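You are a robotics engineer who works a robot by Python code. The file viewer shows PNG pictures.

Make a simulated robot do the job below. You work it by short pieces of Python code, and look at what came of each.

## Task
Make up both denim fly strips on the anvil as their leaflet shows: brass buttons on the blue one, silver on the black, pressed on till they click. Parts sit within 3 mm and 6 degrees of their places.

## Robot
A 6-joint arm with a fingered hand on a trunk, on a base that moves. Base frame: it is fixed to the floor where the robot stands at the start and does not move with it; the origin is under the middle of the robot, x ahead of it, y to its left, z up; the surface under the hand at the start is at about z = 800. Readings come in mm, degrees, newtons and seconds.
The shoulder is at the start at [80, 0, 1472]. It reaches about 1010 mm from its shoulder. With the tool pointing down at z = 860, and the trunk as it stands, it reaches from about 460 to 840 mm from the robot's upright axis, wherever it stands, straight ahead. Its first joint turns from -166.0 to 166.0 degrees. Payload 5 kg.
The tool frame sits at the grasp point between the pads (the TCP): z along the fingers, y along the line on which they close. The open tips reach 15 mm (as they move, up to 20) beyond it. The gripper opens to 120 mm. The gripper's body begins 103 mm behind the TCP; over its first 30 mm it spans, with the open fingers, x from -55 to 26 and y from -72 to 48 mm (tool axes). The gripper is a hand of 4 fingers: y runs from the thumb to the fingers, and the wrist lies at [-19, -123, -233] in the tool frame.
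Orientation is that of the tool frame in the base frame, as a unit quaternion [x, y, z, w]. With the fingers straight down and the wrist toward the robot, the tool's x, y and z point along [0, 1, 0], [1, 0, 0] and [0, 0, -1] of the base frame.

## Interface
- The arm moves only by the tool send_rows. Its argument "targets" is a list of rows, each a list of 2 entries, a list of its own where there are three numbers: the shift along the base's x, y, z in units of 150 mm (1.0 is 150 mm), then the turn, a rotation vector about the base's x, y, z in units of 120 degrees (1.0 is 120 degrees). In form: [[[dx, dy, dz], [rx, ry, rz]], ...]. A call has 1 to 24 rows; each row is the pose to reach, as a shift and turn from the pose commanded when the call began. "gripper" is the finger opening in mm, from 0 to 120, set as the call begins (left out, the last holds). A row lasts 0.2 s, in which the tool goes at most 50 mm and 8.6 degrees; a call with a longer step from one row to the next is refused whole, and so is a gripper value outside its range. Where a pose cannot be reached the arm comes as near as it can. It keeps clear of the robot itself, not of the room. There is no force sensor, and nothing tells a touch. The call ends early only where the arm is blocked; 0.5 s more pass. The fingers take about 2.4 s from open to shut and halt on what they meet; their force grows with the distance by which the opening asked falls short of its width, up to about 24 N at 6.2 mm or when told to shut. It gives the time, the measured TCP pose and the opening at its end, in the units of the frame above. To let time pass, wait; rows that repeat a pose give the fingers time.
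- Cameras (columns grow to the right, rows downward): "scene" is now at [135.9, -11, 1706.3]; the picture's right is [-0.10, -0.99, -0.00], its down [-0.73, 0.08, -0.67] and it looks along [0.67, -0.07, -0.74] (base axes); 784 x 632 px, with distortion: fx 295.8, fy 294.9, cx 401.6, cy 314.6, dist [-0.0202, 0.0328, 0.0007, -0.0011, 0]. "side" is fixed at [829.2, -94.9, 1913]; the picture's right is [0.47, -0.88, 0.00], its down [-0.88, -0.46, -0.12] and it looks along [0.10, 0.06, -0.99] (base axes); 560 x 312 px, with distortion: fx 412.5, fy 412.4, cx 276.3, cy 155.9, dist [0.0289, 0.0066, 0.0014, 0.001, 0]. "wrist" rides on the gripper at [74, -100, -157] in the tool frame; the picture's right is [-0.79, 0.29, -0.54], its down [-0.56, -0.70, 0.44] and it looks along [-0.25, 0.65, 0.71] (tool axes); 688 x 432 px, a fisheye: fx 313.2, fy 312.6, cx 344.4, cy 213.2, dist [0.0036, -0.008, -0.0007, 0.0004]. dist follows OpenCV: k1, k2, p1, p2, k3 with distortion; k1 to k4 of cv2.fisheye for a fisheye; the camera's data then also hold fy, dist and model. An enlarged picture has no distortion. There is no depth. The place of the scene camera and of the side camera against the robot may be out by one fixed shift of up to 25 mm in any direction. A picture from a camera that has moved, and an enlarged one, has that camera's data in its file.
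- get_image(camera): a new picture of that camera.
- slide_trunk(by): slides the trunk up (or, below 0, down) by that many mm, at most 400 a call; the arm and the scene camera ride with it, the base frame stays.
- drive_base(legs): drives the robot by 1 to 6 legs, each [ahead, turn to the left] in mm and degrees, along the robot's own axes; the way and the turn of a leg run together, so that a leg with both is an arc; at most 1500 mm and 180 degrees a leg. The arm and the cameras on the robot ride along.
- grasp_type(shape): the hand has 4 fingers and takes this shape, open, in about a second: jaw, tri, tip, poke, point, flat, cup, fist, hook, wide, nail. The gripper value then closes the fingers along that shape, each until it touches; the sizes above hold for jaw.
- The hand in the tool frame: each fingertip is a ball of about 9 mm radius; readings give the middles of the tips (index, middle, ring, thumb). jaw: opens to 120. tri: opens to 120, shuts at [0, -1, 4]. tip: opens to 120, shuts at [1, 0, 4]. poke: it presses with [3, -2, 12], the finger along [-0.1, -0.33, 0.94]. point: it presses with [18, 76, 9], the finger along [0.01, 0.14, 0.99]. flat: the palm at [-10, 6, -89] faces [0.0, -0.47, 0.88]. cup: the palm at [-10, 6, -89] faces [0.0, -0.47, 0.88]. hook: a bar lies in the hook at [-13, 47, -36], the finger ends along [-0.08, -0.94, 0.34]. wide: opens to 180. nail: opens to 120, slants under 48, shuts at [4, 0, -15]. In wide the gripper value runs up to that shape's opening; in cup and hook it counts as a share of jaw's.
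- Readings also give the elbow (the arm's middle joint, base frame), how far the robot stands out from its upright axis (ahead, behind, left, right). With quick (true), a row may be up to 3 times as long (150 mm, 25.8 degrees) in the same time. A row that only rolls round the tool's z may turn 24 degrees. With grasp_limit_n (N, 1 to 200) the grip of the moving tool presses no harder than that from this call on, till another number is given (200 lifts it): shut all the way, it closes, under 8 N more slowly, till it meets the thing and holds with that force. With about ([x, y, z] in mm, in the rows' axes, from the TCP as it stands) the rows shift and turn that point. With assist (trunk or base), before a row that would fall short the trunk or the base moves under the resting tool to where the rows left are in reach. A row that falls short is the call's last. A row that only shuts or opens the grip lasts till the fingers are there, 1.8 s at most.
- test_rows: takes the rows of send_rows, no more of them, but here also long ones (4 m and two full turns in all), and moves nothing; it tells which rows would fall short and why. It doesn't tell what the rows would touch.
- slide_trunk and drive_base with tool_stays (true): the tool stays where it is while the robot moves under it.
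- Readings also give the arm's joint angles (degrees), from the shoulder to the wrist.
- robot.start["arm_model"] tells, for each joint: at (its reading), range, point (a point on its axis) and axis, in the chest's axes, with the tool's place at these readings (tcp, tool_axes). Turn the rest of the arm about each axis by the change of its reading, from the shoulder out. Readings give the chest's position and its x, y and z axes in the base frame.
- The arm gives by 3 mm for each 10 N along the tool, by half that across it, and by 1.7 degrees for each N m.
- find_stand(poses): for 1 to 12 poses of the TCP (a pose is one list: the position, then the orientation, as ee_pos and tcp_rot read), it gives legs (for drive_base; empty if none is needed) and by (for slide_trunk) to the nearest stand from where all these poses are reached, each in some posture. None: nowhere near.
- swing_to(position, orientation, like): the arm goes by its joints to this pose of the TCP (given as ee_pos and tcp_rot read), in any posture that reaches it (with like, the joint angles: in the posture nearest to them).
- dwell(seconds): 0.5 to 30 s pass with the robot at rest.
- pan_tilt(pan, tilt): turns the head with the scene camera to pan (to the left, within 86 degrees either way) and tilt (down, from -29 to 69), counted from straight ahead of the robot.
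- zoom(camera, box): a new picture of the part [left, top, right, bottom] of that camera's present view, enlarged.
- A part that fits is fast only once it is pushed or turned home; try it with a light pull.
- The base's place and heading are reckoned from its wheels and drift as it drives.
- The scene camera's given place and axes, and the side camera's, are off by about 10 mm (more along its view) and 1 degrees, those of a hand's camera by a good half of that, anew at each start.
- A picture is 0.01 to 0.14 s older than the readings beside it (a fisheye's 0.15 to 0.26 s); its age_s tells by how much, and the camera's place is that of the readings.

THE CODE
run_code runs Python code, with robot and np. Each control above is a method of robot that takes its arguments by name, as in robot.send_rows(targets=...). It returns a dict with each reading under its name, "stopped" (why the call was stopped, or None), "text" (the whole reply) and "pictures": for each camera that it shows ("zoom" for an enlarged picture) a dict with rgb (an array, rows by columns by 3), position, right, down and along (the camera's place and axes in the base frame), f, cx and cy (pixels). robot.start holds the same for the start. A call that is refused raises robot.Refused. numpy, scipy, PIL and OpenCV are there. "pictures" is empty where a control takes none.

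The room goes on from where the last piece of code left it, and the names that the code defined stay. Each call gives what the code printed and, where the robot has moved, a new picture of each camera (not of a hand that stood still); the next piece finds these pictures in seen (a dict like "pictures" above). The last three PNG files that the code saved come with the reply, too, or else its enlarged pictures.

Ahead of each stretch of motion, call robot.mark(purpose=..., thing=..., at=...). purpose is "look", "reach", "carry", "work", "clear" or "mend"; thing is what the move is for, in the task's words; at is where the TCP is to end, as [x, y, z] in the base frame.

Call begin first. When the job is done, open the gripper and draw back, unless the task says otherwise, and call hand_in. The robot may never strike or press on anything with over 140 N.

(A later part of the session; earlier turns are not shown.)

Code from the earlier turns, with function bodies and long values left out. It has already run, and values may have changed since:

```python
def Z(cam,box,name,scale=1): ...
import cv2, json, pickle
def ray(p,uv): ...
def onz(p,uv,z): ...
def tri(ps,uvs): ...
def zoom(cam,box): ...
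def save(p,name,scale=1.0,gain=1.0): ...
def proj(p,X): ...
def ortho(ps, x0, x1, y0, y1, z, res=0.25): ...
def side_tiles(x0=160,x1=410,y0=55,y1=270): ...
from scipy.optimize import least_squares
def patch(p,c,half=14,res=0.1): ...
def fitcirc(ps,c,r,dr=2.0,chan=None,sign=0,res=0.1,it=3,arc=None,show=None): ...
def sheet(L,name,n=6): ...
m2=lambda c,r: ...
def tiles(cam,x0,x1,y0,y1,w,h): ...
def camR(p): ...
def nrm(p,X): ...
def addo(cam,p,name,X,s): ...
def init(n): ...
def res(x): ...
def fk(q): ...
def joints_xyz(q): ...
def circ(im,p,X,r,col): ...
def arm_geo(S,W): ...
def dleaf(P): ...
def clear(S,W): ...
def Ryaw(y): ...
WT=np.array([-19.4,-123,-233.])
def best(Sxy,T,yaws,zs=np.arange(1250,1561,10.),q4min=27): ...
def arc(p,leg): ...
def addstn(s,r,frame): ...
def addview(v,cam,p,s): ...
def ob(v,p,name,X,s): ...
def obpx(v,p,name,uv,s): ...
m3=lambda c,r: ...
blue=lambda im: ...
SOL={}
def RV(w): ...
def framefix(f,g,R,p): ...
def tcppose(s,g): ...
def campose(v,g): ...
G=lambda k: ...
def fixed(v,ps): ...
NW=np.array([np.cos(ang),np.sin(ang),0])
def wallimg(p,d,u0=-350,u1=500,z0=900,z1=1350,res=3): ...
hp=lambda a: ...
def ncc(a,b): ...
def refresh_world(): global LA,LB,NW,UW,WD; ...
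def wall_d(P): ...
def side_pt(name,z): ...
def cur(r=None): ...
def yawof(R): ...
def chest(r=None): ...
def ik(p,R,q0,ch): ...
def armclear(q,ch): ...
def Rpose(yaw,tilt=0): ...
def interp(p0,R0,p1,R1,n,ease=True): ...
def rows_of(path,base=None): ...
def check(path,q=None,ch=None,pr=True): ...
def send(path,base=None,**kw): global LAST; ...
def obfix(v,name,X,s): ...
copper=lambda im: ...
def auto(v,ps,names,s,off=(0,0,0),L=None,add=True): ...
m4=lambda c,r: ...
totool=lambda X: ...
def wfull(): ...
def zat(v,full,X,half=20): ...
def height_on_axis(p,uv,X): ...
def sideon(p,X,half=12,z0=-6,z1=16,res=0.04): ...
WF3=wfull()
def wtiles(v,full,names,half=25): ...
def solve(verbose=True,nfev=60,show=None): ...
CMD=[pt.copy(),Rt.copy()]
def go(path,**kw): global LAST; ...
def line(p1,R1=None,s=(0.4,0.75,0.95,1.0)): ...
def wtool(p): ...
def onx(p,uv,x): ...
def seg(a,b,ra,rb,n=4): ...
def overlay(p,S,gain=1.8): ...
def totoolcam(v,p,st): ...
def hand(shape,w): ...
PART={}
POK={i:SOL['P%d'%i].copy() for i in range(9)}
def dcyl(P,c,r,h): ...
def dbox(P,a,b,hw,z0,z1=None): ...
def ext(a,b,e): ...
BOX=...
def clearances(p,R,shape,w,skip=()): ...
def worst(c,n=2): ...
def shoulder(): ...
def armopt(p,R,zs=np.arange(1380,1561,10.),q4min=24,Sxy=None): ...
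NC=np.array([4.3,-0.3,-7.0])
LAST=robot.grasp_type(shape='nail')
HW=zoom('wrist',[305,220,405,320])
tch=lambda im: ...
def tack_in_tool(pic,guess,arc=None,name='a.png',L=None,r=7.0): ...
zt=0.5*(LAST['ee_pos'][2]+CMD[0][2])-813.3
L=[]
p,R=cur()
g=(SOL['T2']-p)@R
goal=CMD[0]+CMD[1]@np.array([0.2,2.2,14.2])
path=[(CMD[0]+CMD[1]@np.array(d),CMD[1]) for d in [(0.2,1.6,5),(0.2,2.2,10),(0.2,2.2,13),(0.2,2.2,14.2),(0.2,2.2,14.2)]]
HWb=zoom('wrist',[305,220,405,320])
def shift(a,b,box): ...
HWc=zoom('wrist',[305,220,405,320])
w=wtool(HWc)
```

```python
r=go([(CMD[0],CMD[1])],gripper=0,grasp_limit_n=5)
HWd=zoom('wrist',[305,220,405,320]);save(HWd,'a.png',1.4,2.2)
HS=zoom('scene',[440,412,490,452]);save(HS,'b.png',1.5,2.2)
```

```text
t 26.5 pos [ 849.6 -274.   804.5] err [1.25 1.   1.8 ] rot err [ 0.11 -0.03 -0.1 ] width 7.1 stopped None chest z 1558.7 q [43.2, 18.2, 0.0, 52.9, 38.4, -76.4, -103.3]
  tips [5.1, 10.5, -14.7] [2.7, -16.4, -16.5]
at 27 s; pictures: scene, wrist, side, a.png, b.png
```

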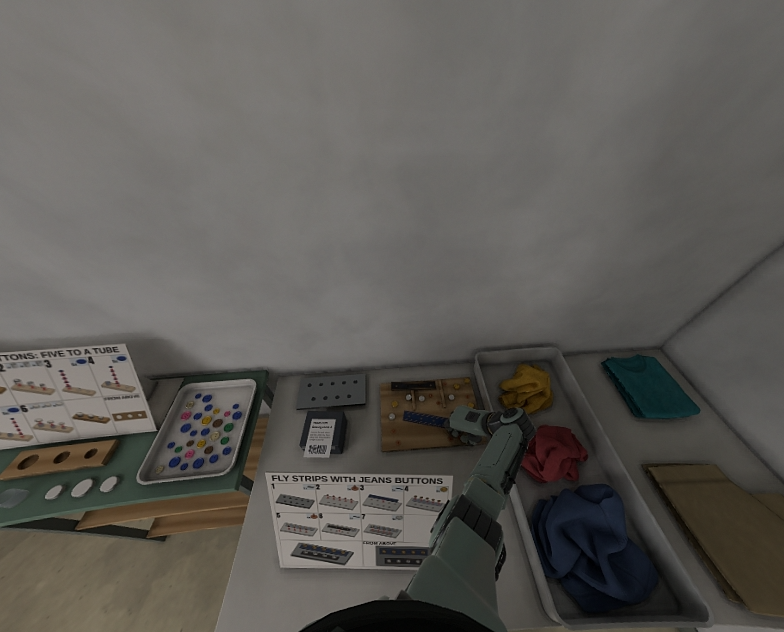

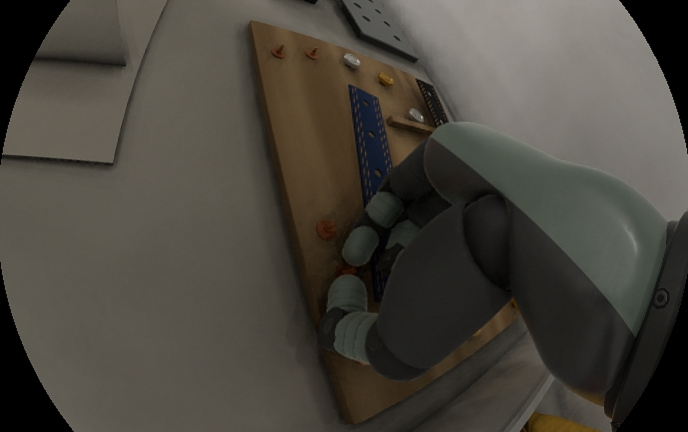

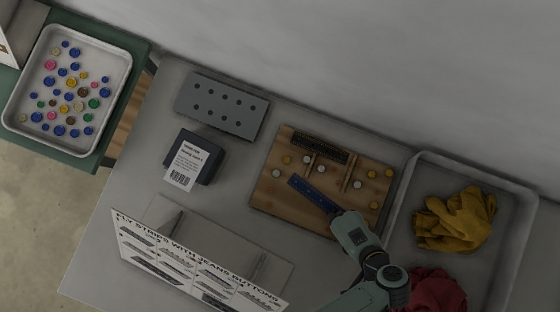

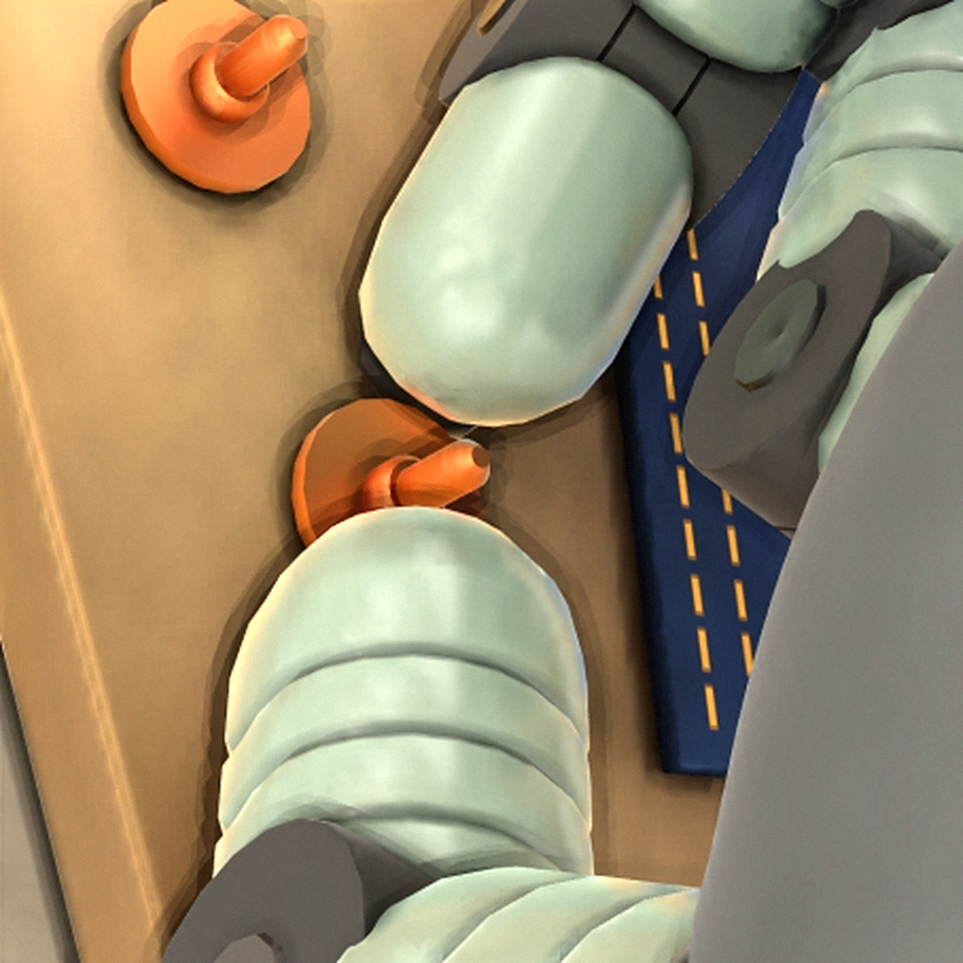

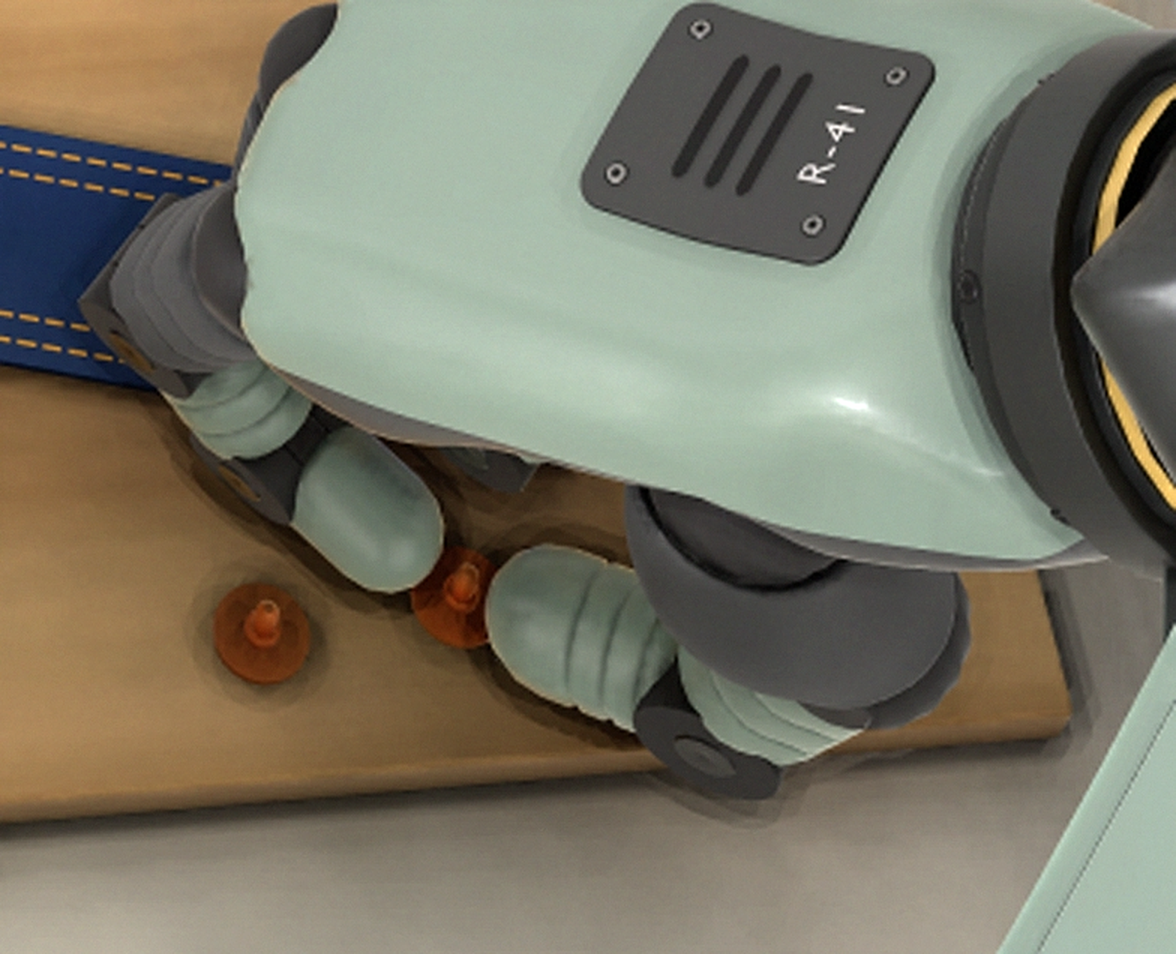

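```python
robot.mark(purpose='carry',thing='first tack to its pocket in the anvil',at=(POK[4]+[0,0,-7]).tolist())
r=go([(CMD[0]+[0,0,d],CMD[1]) for d in (4,10,18,26,30)])
HWe=zoom('wrist',[305,220,405,320]);save(HWe,'a.png',1.4,2.2)
HS=zoom('scene',[440,412,490,452]);save(HS,'b.png',1.5,2.2)
```

```text
t 27.9 pos [ 849.3 -272.8  834.4] err [0.95 2.2  1.7 ] rot err [ 0.11 -0.03 -0.1 ] width 5.3 stopped None chest z 1558.7 q [43.2, 15.8, 0.0, 61.9, 37.5, -81.5, -99.2]
  tips [5.0, 10.6, -14.0] [2.7, -16.4, -16.5]
at 28 s; pictures: scene, wrist, side, a.png, b.png
```

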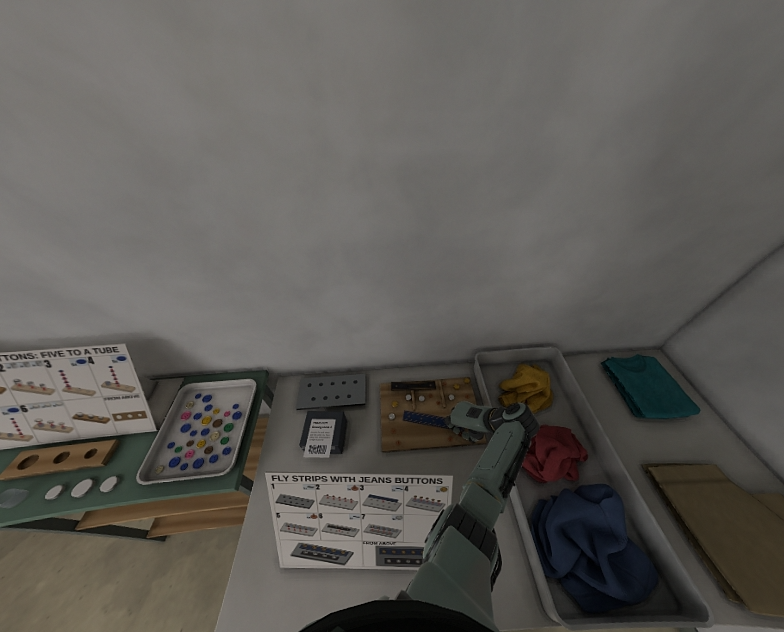

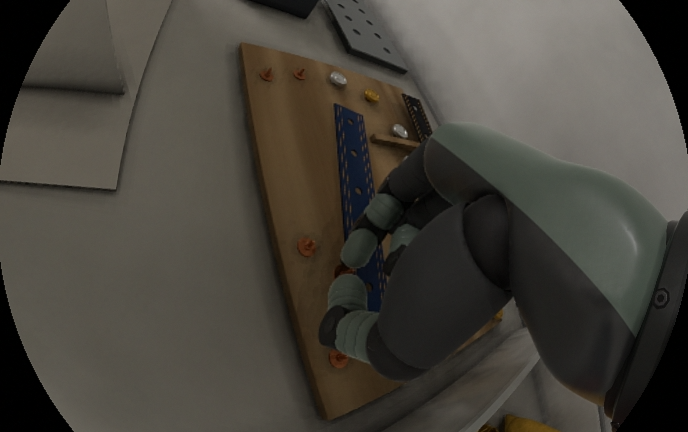

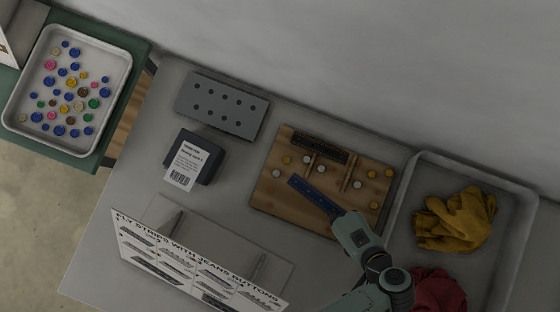

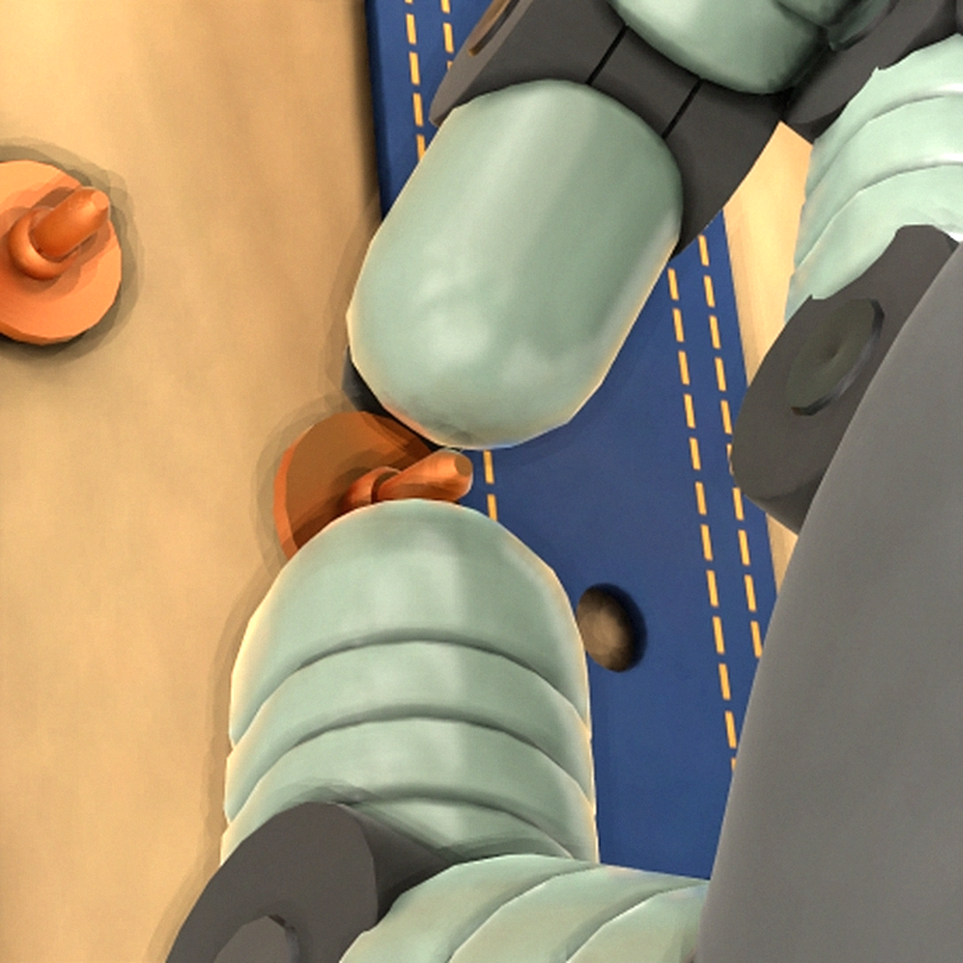

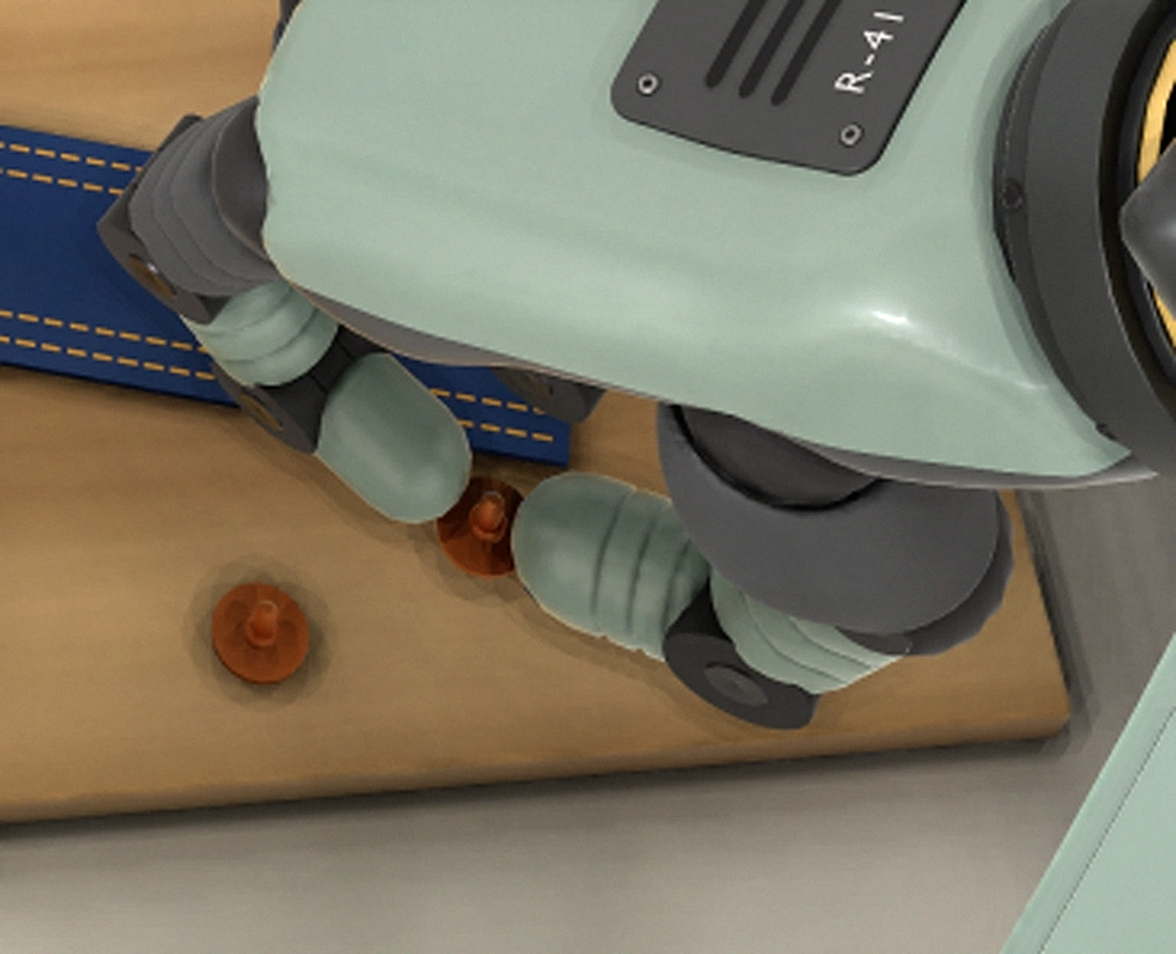

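```python
HELD=PART.pop('T3')
for i in (4,3,2,1,0):
    print('P',i)
    for y in (-60,-45,-35,-20,7,25,35,45):
        R=Rpose(y);p=POK[i]-R@NC
        print('   ',y,worst(clearances(p,R,'nail',8),1),worst(clearances(p,R,'nail',16),1),armopt(p,R),armopt(p-12*NW,R))
```

```text
P 4
    -60 wall 17 wall 17 (34, 1460, 26) (24, 1470, 30)
    -45 wall 19 wall 17 (39, 1500, 28) (33, 1510, 30)
    -35 wall 12 wall 10 (39, 1520, 29) (34, 1530, 31)
    -20 wall 5 wall 3 (53, 1550, 25) (48, 1560, 27)
    7 wall 0 wall -3 (43, 1560, 31) (26, 1560, 38)
    25 wall 2 wall -0 (60, 1560, 26) (38, 1560, 34)
    35 wall 2 wall 2 (62, 1550, 26) (57, 1560, 28)
    45 wall -2 wall -2 (51, 1530, 29) (68, 1550, 24)
P 3
    -60 wall 17 wall 17 (17, 1430, 28) (26, 1450, 26)
    -45 wall 19 wall 17 (35, 1480, 26) (28, 1490, 29)
    -35 wall 12 wall 10 (30, 1500, 30) (44, 1520, 25)
    -20 wall 5 wall 3 (39, 1530, 29) (35, 1540, 30)
    7 wall 0 wall -3 (40, 1550, 31) (37, 1560, 32)
    25 wall 2 wall -0 (52, 1550, 28) (47, 1560, 30)
    35 wall 2 wall 2 (51, 1540, 29) (46, 1550, 31)
    45 wall -2 wall -2 (60, 1530, 26) (53, 1540, 28)
P 2
    -60 wall 17 wall 17 (13, 1400, 26) (18, 1420, 25)
    -45 wall 19 wall 17 (19, 1450, 28) (31, 1470, 25)
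    -35 wall 12 wall 10 (30, 1480, 27) (23, 1490, 30)
    -20 wall 5 wall 3 (32, 1510, 29) (28, 1520, 30)
    7 wall 0 wall -3 (43, 1540, 28) (39, 1550, 30)
    25 wall 2 wall -0 (50, 1540, 27) (45, 1550, 29)
    35 wall 2 wall 2 (47, 1530, 29) (42, 1540, 31)
    45 wall -2 wall -2 (53, 1520, 27) (47, 1530, 29)
P 1
    -60 wall 17 wall 17 (-999, 1380, 12) (4, 1380, 25)
    -45 wall 19 wall 17 (13, 1420, 25) (4, 1430, 29)
    -35 wall 12 wall 10 (18, 1450, 27) (11, 1460, 30)
    -20 wall 5 wall 3 (33, 1490, 25) (27, 1500, 28)
    7 wall 0 wall -3 (33, 1520, 29) (29, 1530, 31)
    25 wall 2 wall -0 (35, 1520, 31) (49, 1540, 25)
    35 wall 2 wall 2 (49, 1520, 26) (43, 1530, 28)
    45 wall -2 wall -2 (55, 1510, 24) (47, 1520, 28)
P 0
    -60 wall 17 wall 17 (-999, 1380, 12) (-999, 1380, 12)
    -45 wall 19 wall 17 (-999, 1380, 24) (-10, 1390, 29)
    -35 wall 12 wall 10 (-2, 1410, 28) (8, 1430, 27)
    -20 wall 5 wall 3 (24, 1460, 25) (16, 1470, 28)
    7 wall 0 wall -3 (31, 1500, 27) (26, 1510, 29)
    25 wall 2 wall -0 (27, 1500, 31) (40, 1520, 26)
    35 wall 2 wall 2 (38, 1500, 28) (32, 1510, 30)
    45 wall -2 wall -2 (40, 1490, 27) (34, 1500, 30)
at 28 s; pictures: none, as the robot has not moved
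```

```python
def handclear_fast(p,R,S,extra=None):
    P=S[:,:3]@R.T+p;r=S[:,3]
    c=min((wall_d(P)-r).min()+10,(dleaf(P)-r).min(),(dbox(P,*BOX['box'])-r).min(),(dbox(P,*BOX['tub'])-r).min())
    return c
def mkpath(p0,y0,p1,y1,dx,dz,dy,t0=0,t1=0,vmax=42,wmax=8.0,fine=False):
    def at(s):
        b=4*s*(1-s);bz=np.sin(np.pi*s)**0.8 if 0<s<1 else 0
        return p0+(p1-p0)*s+b*dx*NW+np.array([0,0,bz*dz]),y0+(y1-y0)*s+b*dy,t0+(t1-t0)*s
    if fine: return [at(s) for s in np.linspace(0,1,17)]
    ss=np.linspace(0,1,201);Q=[at(s) for s in ss]
    d=np.array([max(np.linalg.norm(Q[i+1][0]-Q[i][0])/vmax,np.hypot(Q[i+1][1]-Q[i][1],Q[i+1][2]-Q[i][2])/wmax) for i in range(200)]);cum=np.r_[0,np.cumsum(d)]
    n=int(np.ceil(cum[-1]+2.2));v=np.ones(n);v[0]=0.45;v[-1]=0.25;v[-2]=0.65 if n>3 else v[-2];v[1]=min(v[1],0.85)
    while cum[-1]/v.sum()>1.0: v=np.insert(v,len(v)//2,1.0)
    tt=np.cumsum(v)/v.sum()*cum[-1]
    return [(lambda q:(q[0],Rpose(q[1],q[2])))(at(min(1,float(np.interp(t,cum,ss))))) for t in tt]
def plan(p1,y1,shape,w,y0=None,t0=0,t1=0,need=25,q4min=21,p0=None,Sh=None,minz=0):
    p0=CMD[0] if p0 is None else p0;y0=yawof(CMD[1]) if y0 is None else y0
    Sh=shoulder() if Sh is None else Sh;S=hand(shape,w);best=None
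    for dz in (0,15,30,50,75,100,130,160):
        if dz<minz: continue
        for dx in (0,-20,20,-40,40,70):
            for dy in (0,20,-20,45):
                cost=dz+0.7*abs(dx)+1.5*abs(dy)
                if best and best[0][0]>=0 and cost>=-best[0][1]: continue
                Q=mkpath(p0,y0,p1,y1,dx,dz,dy,t0,t1,fine=True);Rs=[Rpose(q[1],q[2]) for q in Q];W=np.array([q[0]+R@WT for q,R in zip(Q,Rs)])
                c,q4,fd=clear(np.broadcast_to(Sh,W.shape),W);q6=np.degrees(np.arccos([f@(R@[0,0.6,0.8]) for f,R in zip(fd,Rs)]))
                if (q4[1:-1]<q4min).any() or (q6[1:-1]>113).any() or (q6[1:-1]<12).any(): continue
                ma=c[1:-1].min()-min(need,c[0]-3,c[-1]-3)
                if best and min(ma,0)<best[0][0]: continue
                h=np.array([handclear_fast(q[0],R,S) for q,R in zip(Q,Rs)])
                m=min(ma,h[1:-1].min()-min(25,h[0]-2,h[-1]-2),0)
                if best is None or (m,-cost)>best[0]: best=((m,-cost),(dx,dz,dy),round(c.min()),round(h.min()),round(q4.min()))
    print('plan (dx,dz,dyaw)',best[1],'short by',round(best[0][0]),'arm',best[2],'hand',best[3],'q4',best[4])
    return mkpath(p0,y0,p1,y1,*best[1],t0,t1)
def trunk(by):
    global LAST
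    z0=LAST['ee_pos'][2];LAST=robot.slide_trunk(by=float(by));CMD[0]=CMD[0]+[0,0,by]
    print('trunk',by,'pos',LAST['ee_pos'],'err',np.array(LAST['ee_pos'])-CMD[0],'chest z',LAST['chest position'][2],'q',LAST['joint angles'],LAST['stopped'])
HOLD=np.array([4.4,-2.3,-6.5])
Rp=Rpose(-30);goal=POK[4]-Rp@HOLD+[0,0,12+35]
path=plan(goal,-30,'nail',6)
print(len(path));check(path);print(robot.test_rows(targets=rows_of(path,CMD))['text'])
```

```text
plan (dx,dz,dyaw) (-20, 160, 20) short by 0 arm 25 hand 19 q4 38
17
[ 850. -269.  849.] 57 [ 43.  15.   0.  66.  37. -84. -97.] err 0.0 leaf 27 wrist-wall 350
[ 855. -252.  879.] 56 [ 41.  13.   0.  74.  37. -87. -91.] err 0.0 leaf 25 wrist-wall 344
[ 863. -230.  911.] 55 [ 38.  11.   0.  82.  37. -89. -84.] err 0.0 leaf 26 wrist-wall 336
[ 872. -205.  941.] 53 [ 34.   9.   0.  89.  36. -90. -76.] err 0.0 leaf 31 wrist-wall 329
[ 883. -177.  967.] 49 [ 30.   8.   0.  95.  35. -90. -68.] err 0.0 leaf 39 wrist-wall 321
[ 896. -146.  989.] 44 [ 26.   8.   0.  99.  32. -88. -58.] err 0.0 leaf 47 wrist-wall 312
[ 912. -112. 1002.] 37 [ 20.   7.   0. 102.  27. -84. -46.] err 0.0 leaf 50 wrist-wall 302
[ 928.  -80. 1004.] 30 [ 14.   7.   0. 103.  21. -79. -34.] err 0.0 leaf 50 wrist-wall 292
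[942. -52. 998.] 22 [  8.   7.   0. 101.  14. -74. -22.] err 0.0 leaf 47 wrist-wall 282
[957. -27. 987.] 14 [  3.   8.   0.  98.   6. -70. -10.] err 0.0 leaf 42 wrist-wall 270
[970.  -4. 972.] 7 [ -2.   9.   0.  94.  -2. -66.   3.] err 0.0 leaf 36 wrist-wall 258
[983.  17. 953.] -1 [ -6.  12.   0.  88. -10. -64.  17.] err 0.0 leaf 30 wrist-wall 244
[996.  37. 933.] -8 [-10.  15.   0.  80. -18. -62.  30.] err 0.0 leaf 26 wrist-wall 228
[1008.   56.  910.] -16 [-14.  19.   0.  70. -25. -61.  44.] err 0.0 leaf 25 wrist-wall 210
[1021.   74.  885.] -24 [-16.  25.   0.  57. -31. -59.  59.] err 0.0 leaf 34 wrist-wall 191
[1028.   85.  865.] -28 [-18.  30.   0.  45. -36. -57.  70.] err 0.0 leaf 49 wrist-wall 177
[1031.   89.  856.] -30 [-18.  33.   0.  38. -38. -55.  74.] err 0.0 leaf 58 wrist-wall 173
every row is in reach
fingertips at the last pose, as now bent (base frame): [[1043.0, 89.0, 870.0], [1022.0, 83.0, 919.0], [1008.0, 65.0, 929.0], [1019.0, 101.0, 872.0]]
at 28 s; pictures: scene, wrist, side
```

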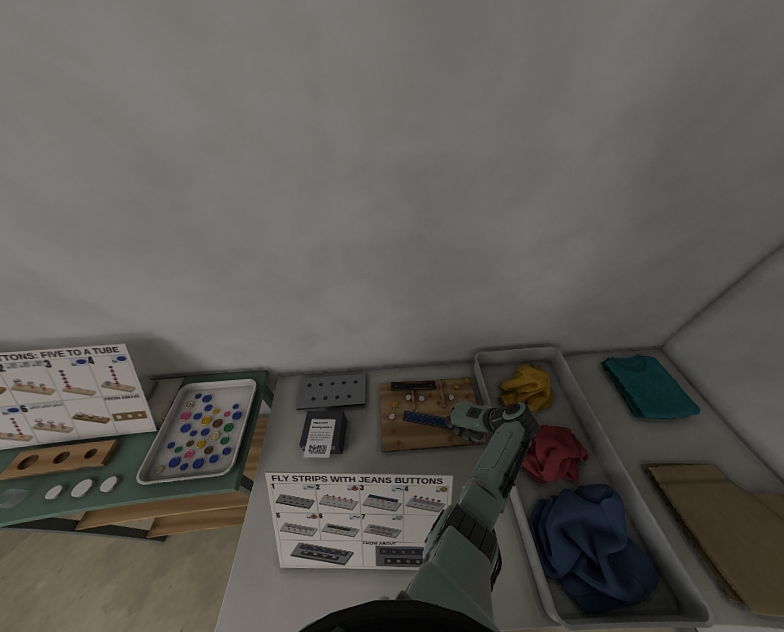

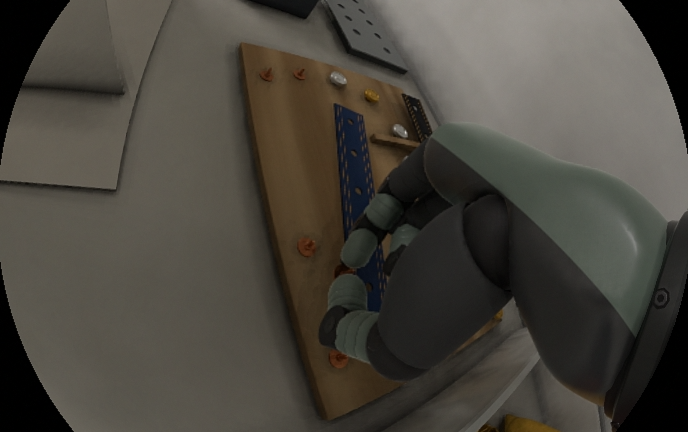

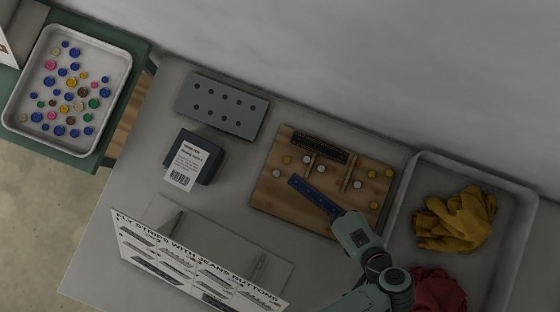

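```python
goal=goal-4*NW
path=plan(goal,-30,'nail',6)
robot.mark(purpose='carry',thing='first tack to its pocket in the anvil',at=(POK[4]-Rp@HOLD).tolist())
r=go(path)
trunk(-33)
HW=zoom('wrist',[305,220,405,320]);save(HW,'a.png',1.4,2.2)
SF=robot.get_image(camera='scene')['pictures']['scene']
u=proj(fixed('sc3',SF)[0],POK[4])[0];HS=zoom('scene',[u[0]-40,u[1]-35,u[0]+40,u[1]+30]);save(HS,'b.png',1.5,2.2)
```

```text
plan (dx,dz,dyaw) (40, 130, 45) short by 0 arm 25 hand 22 q4 40
t 32.5 pos [1026.8   89.7  854.9] err [-0.02  1.55 -0.86] rot err [ 0.17 -0.3   0.  ] width 4.4 stopped None chest z 1558.7 q [-18.6, 31.4, 0.0, 40.5, -37.5, -55.5, 73.8]
  tips [5.0, 10.6, -14.0] [2.7, -16.4, -16.5]
trunk -33 pos [1026.8, 89.3, 824.0] err [-0.02  1.15  1.24] chest z 1524.5 q [-18.6, 31.4, 0.0, 40.5, -37.5, -55.5, 73.7] None
at 34 s; pictures: scene, wrist, side, a.png, b.png
```

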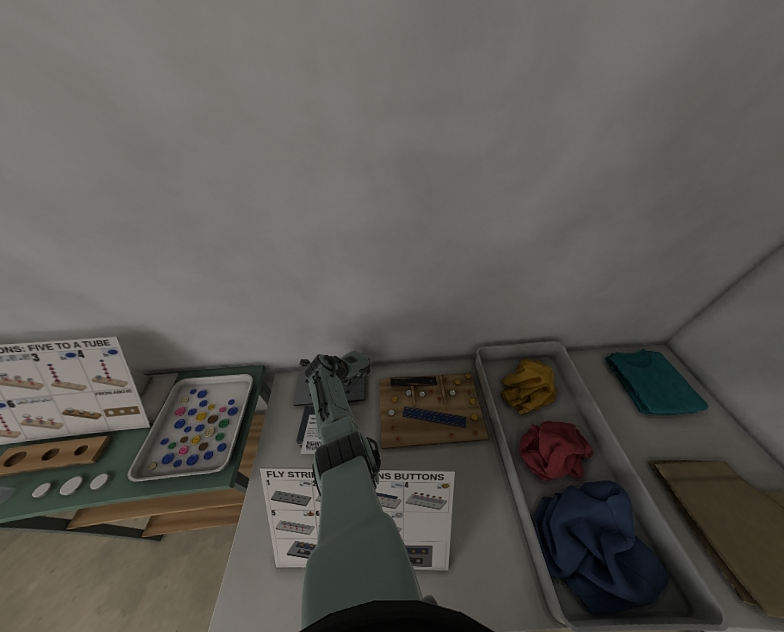

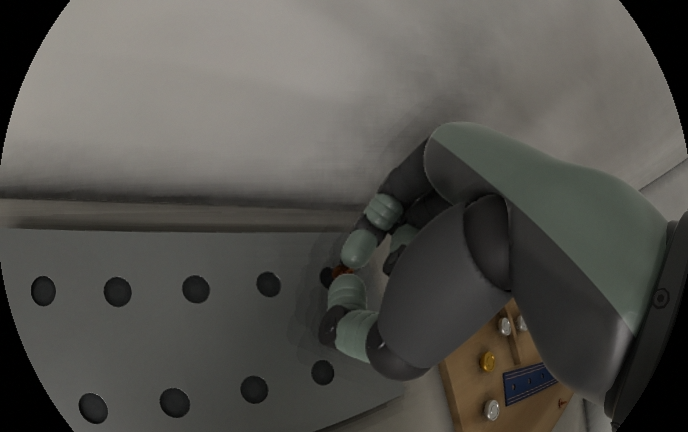

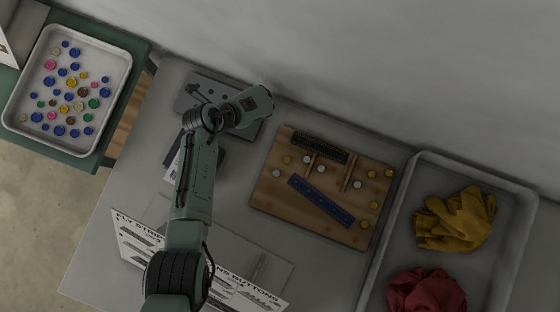

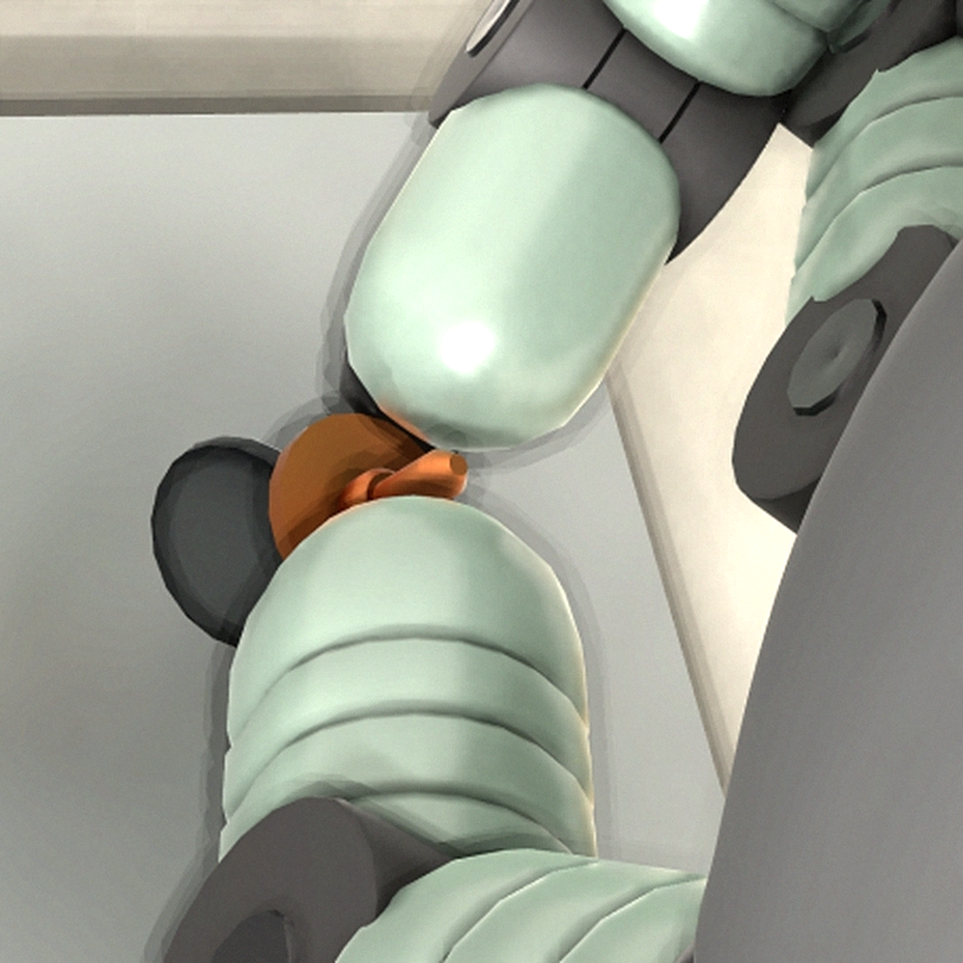

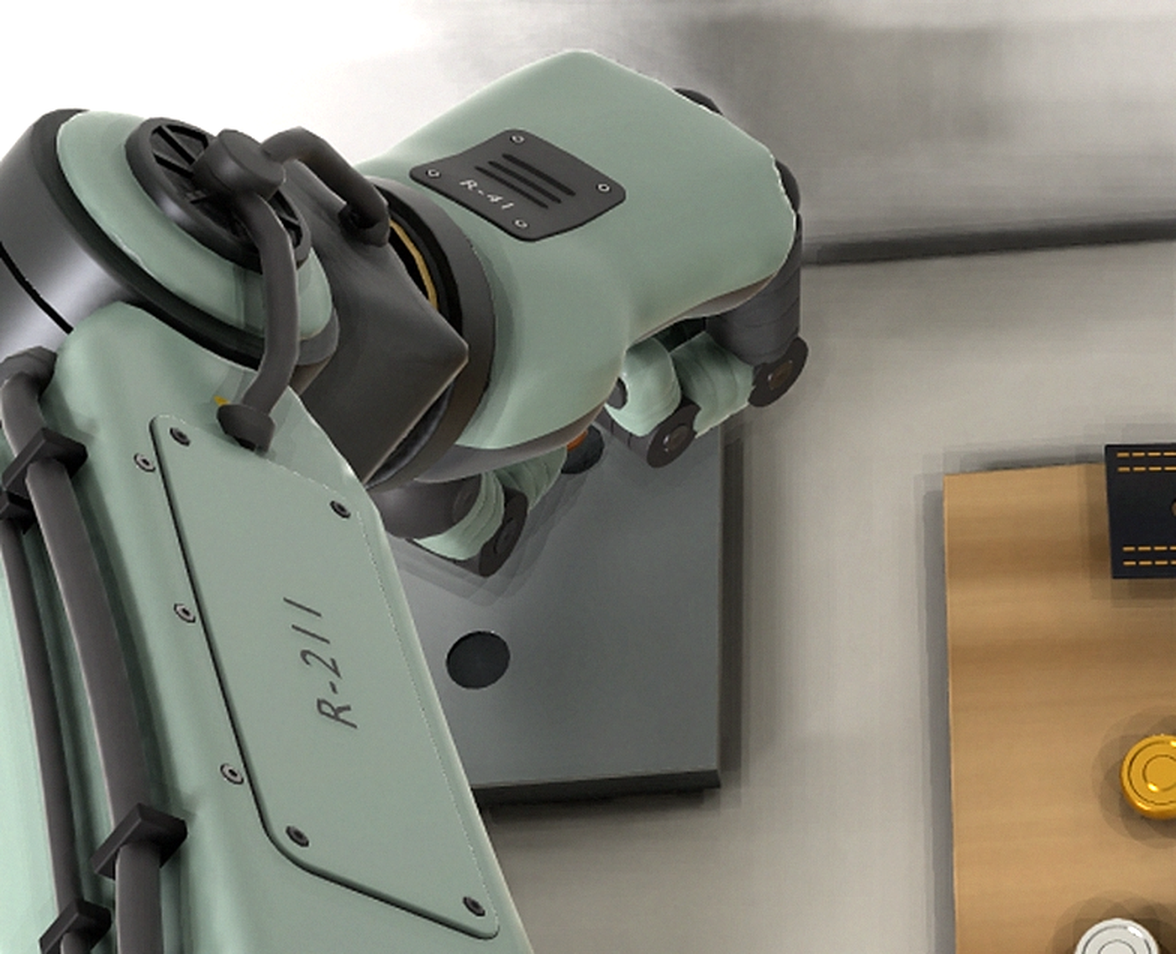

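```python
def wcam(pic,p,R):
    q=wtool(pic);q['position']=R@q['position']+p
    for k in('right','down','along'): q[k]=R@q[k]
    return q
WFULL={k:v for k,v in WF3.items()}
def wz(X,p,R,half=22):
    u=proj(wcam(WFULL,p,R),X)[0]
    if not(12<u[0]<676 and 12<u[1]<420): return None
    return zoom('wrist',[max(u[0]-half,0),max(u[1]-half,0),min(u[0]+half,688),min(u[1]+half,432)])
def pnp(marks,p=None,R=None,name=None,sig=(0.5,2.0),pr=True):
    # marks: list of (point, fit arguments); gives the tool's pose in the map
    if p is None: p,R=cur()
    p0,R0=p.copy(),R.copy();pics=[];
    for X,kw in marks:
        hit=None
        for q in pics:
            if q is not None:
                u=proj(wcam(q,p,R),X)[0]
                if (u>170).all() and (u<518).all(): hit=q
        pics.append(hit if hit is not None else wz(X,p,R,30))
    for it in range(3):
        L=[];D=[];XS=[];Wt=[]
        for (X,kw),q in zip(marks,pics):
            if q is None: continue
            kw=dict(kw);kw['dr']=kw.get('dr',2)*(1.6 if it==0 else 0.6)
            c,rr,e=fitcirc([wcam(q,p,R)],X,show=L,**kw)
            if abs(rr-kw['r'])>(1.0 if it==0 else 0.35) or e>0.25: continue
            d=(c-p)@R-wtool(q)['position'];D.append(d/np.linalg.norm(d));XS.append(X)
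        D=np.array(D);XS=np.array(XS);o=wtool(WFULL)['position']
        def res(x):
            Rn=RV(x[:3])@R0;v=(XS-p0-x[3:])@Rn-o;v/=np.linalg.norm(v,axis=1,keepdims=True)
            return np.r_[((v-D)/4e-4).ravel(),x[:3]/sig[0],x[3:]/sig[1]]
        f=least_squares(res,np.zeros(6),loss='soft_l1');p=p0+f.x[3:];R=RV(f.x[:3])@R0
    sd=np.sqrt(np.diag(np.linalg.inv(f.jac.T@f.jac)))
    if pr: print('pnp n',len(D),'of',len(marks),'corr',f.x,'sd',sd[3:],'rms',round(float(np.sqrt(np.mean(f.fun[:-6]**2))),2))
    if name: sheet(L,name,min(9,len(L)))
    return p,R
PK=dict(r=7.55,dr=2,sign=1)
pm,Rm=pnp([(POK[i],PK) for i in (0,1,2,3,5,6,7,8)],name='b.png')
print('tcp',pm,'pocket in tool',(POK[4]-pm)@Rm)
w=wtool(HW);L=[]
for z in (-7.8,-6.8,-5.8):
    print(z,tack_in_tool(HW,[4.5,-2.3,z],arc=(-25,115),L=L),onz(w,np.array([457,466])/1.4,z-10.4))
print('on the board',tack_in_tool(HWd,[4.2,-2,-7.8],arc=(-25,115),L=L),onz(wtool(HWd),np.array([479,458])/1.4,-7.8-10.4))
sheet([cv2.resize(l,(400,400)) for l in L[1::2]],'a.png',4)
```

```text
pnp n 8 of 8 corr [-0.05  0.14  0.27  0.12 -0.22 -1.06] sd [0.06 0.05 0.22] rms 0.22
tcp [1026.92   89.08  822.94] pocket in tool [5.94 1.29 7.68]
-7.8 (array([ 3.8 , -1.44, -7.8 ]), np.float64(7.497411152967404), 0.19894336011022773) [[  5.26  -1.62 -18.2 ]]
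-6.8 (array([ 4.42, -1.5 , -6.8 ]), np.float64(7.5282956094867135), 0.053714700913018026) [[  4.76  -0.94 -17.2 ]]
-5.8 (array([ 2.99, -1.25, -5.8 ]), np.float64(8.505122751058051), 0.08532997019512578) [[  4.27  -0.26 -16.2 ]]
on the board (array([ 3.23, -0.37, -7.8 ]), np.float64(7.891023479187803), 0.04277162346848229) [[  3.98  -0.23 -18.2 ]]
at 34 s; pictures: b.png, a.png
```

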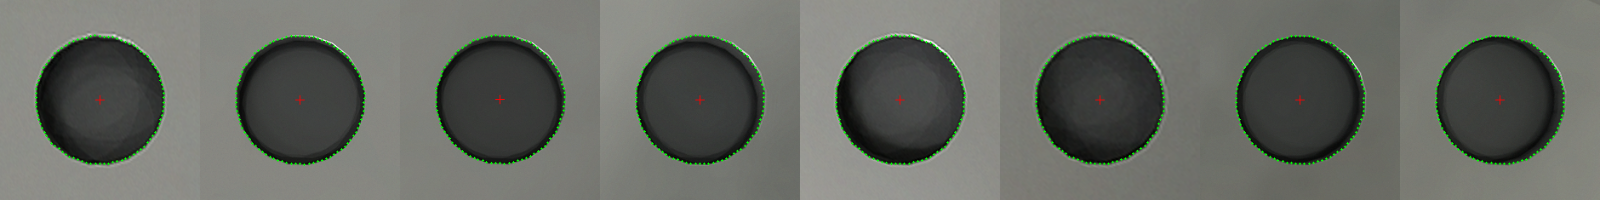

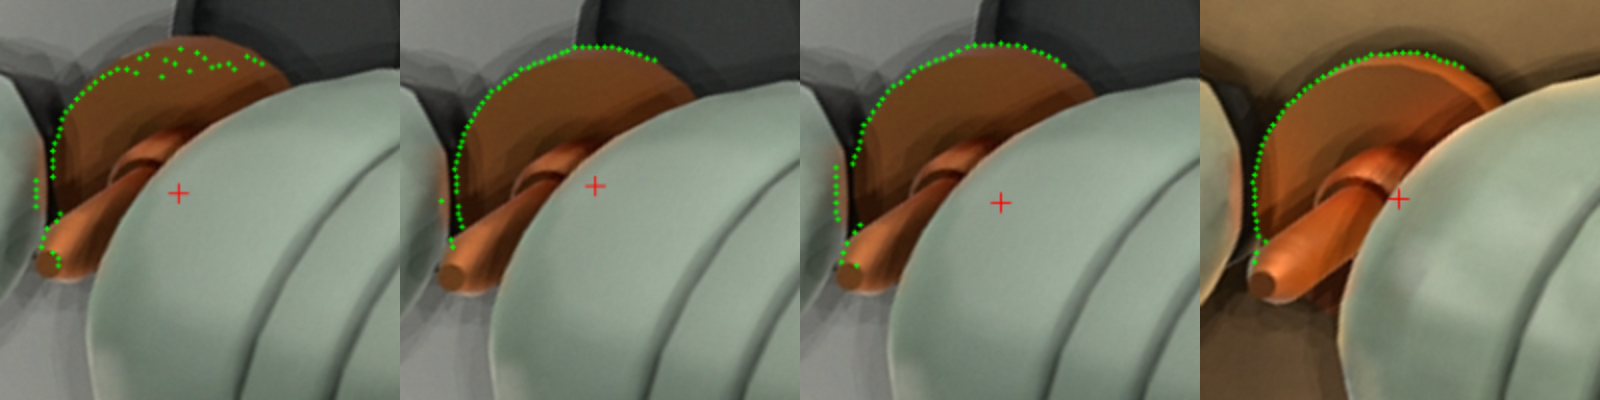

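```python
CMD[0],CMD[1]=pm.copy(),Rm.copy()
d=np.array([1.5,1.8,11.6])
path=[(CMD[0]+CMD[1]@(d*np.array([a,a,b])),CMD[1]) for a,b in [(0.7,0.35),(1,0.7),(1,0.93),(1,1),(1,1)]]
r=go(path)
pm,Rm=pnp([(POK[i],PK) for i in (0,1,2,3,5,6,7,8)],CMD[0].copy(),CMD[1].copy());print('tcp',pm,'pocket in tool',(POK[4]-pm)@Rm)
HW=zoom('wrist',[320,245,375,300]);save(HW,'a.png',1.4,2.2)
SF=robot.get_image(camera='scene')['pictures']['scene']
u=proj(fixed('sc3',SF)[0],POK[4])[0];HS=zoom('scene',[u[0]-20,u[1]-16,u[0]+20,u[1]+16]);save(HS,'b.png',1.5,2.2)
```

```text
t 34.6 pos [1029.4   90.5  812.6] err [0.15 1.01 1.26] rot err [ 0.05 -0.14 -0.27] width 4.3 stopped None chest z 1524.5 q [-18.5, 33.6, 0.0, 34.5, -39.2, -52.5, 76.6]
  tips [5.0, 10.6, -14.0] [2.7, -16.4, -16.5]
pnp n 8 of 8 corr [-0.    0.06  0.01 -0.57 -0.3   0.36] sd [0.05 0.03 0.2 ] rms 0.28
tcp [1028.68   89.18  811.7 ] pocket in tool [ 4.98 -0.16 -3.56]
at 35 s; pictures: scene, wrist, side, a.png, b.png
```

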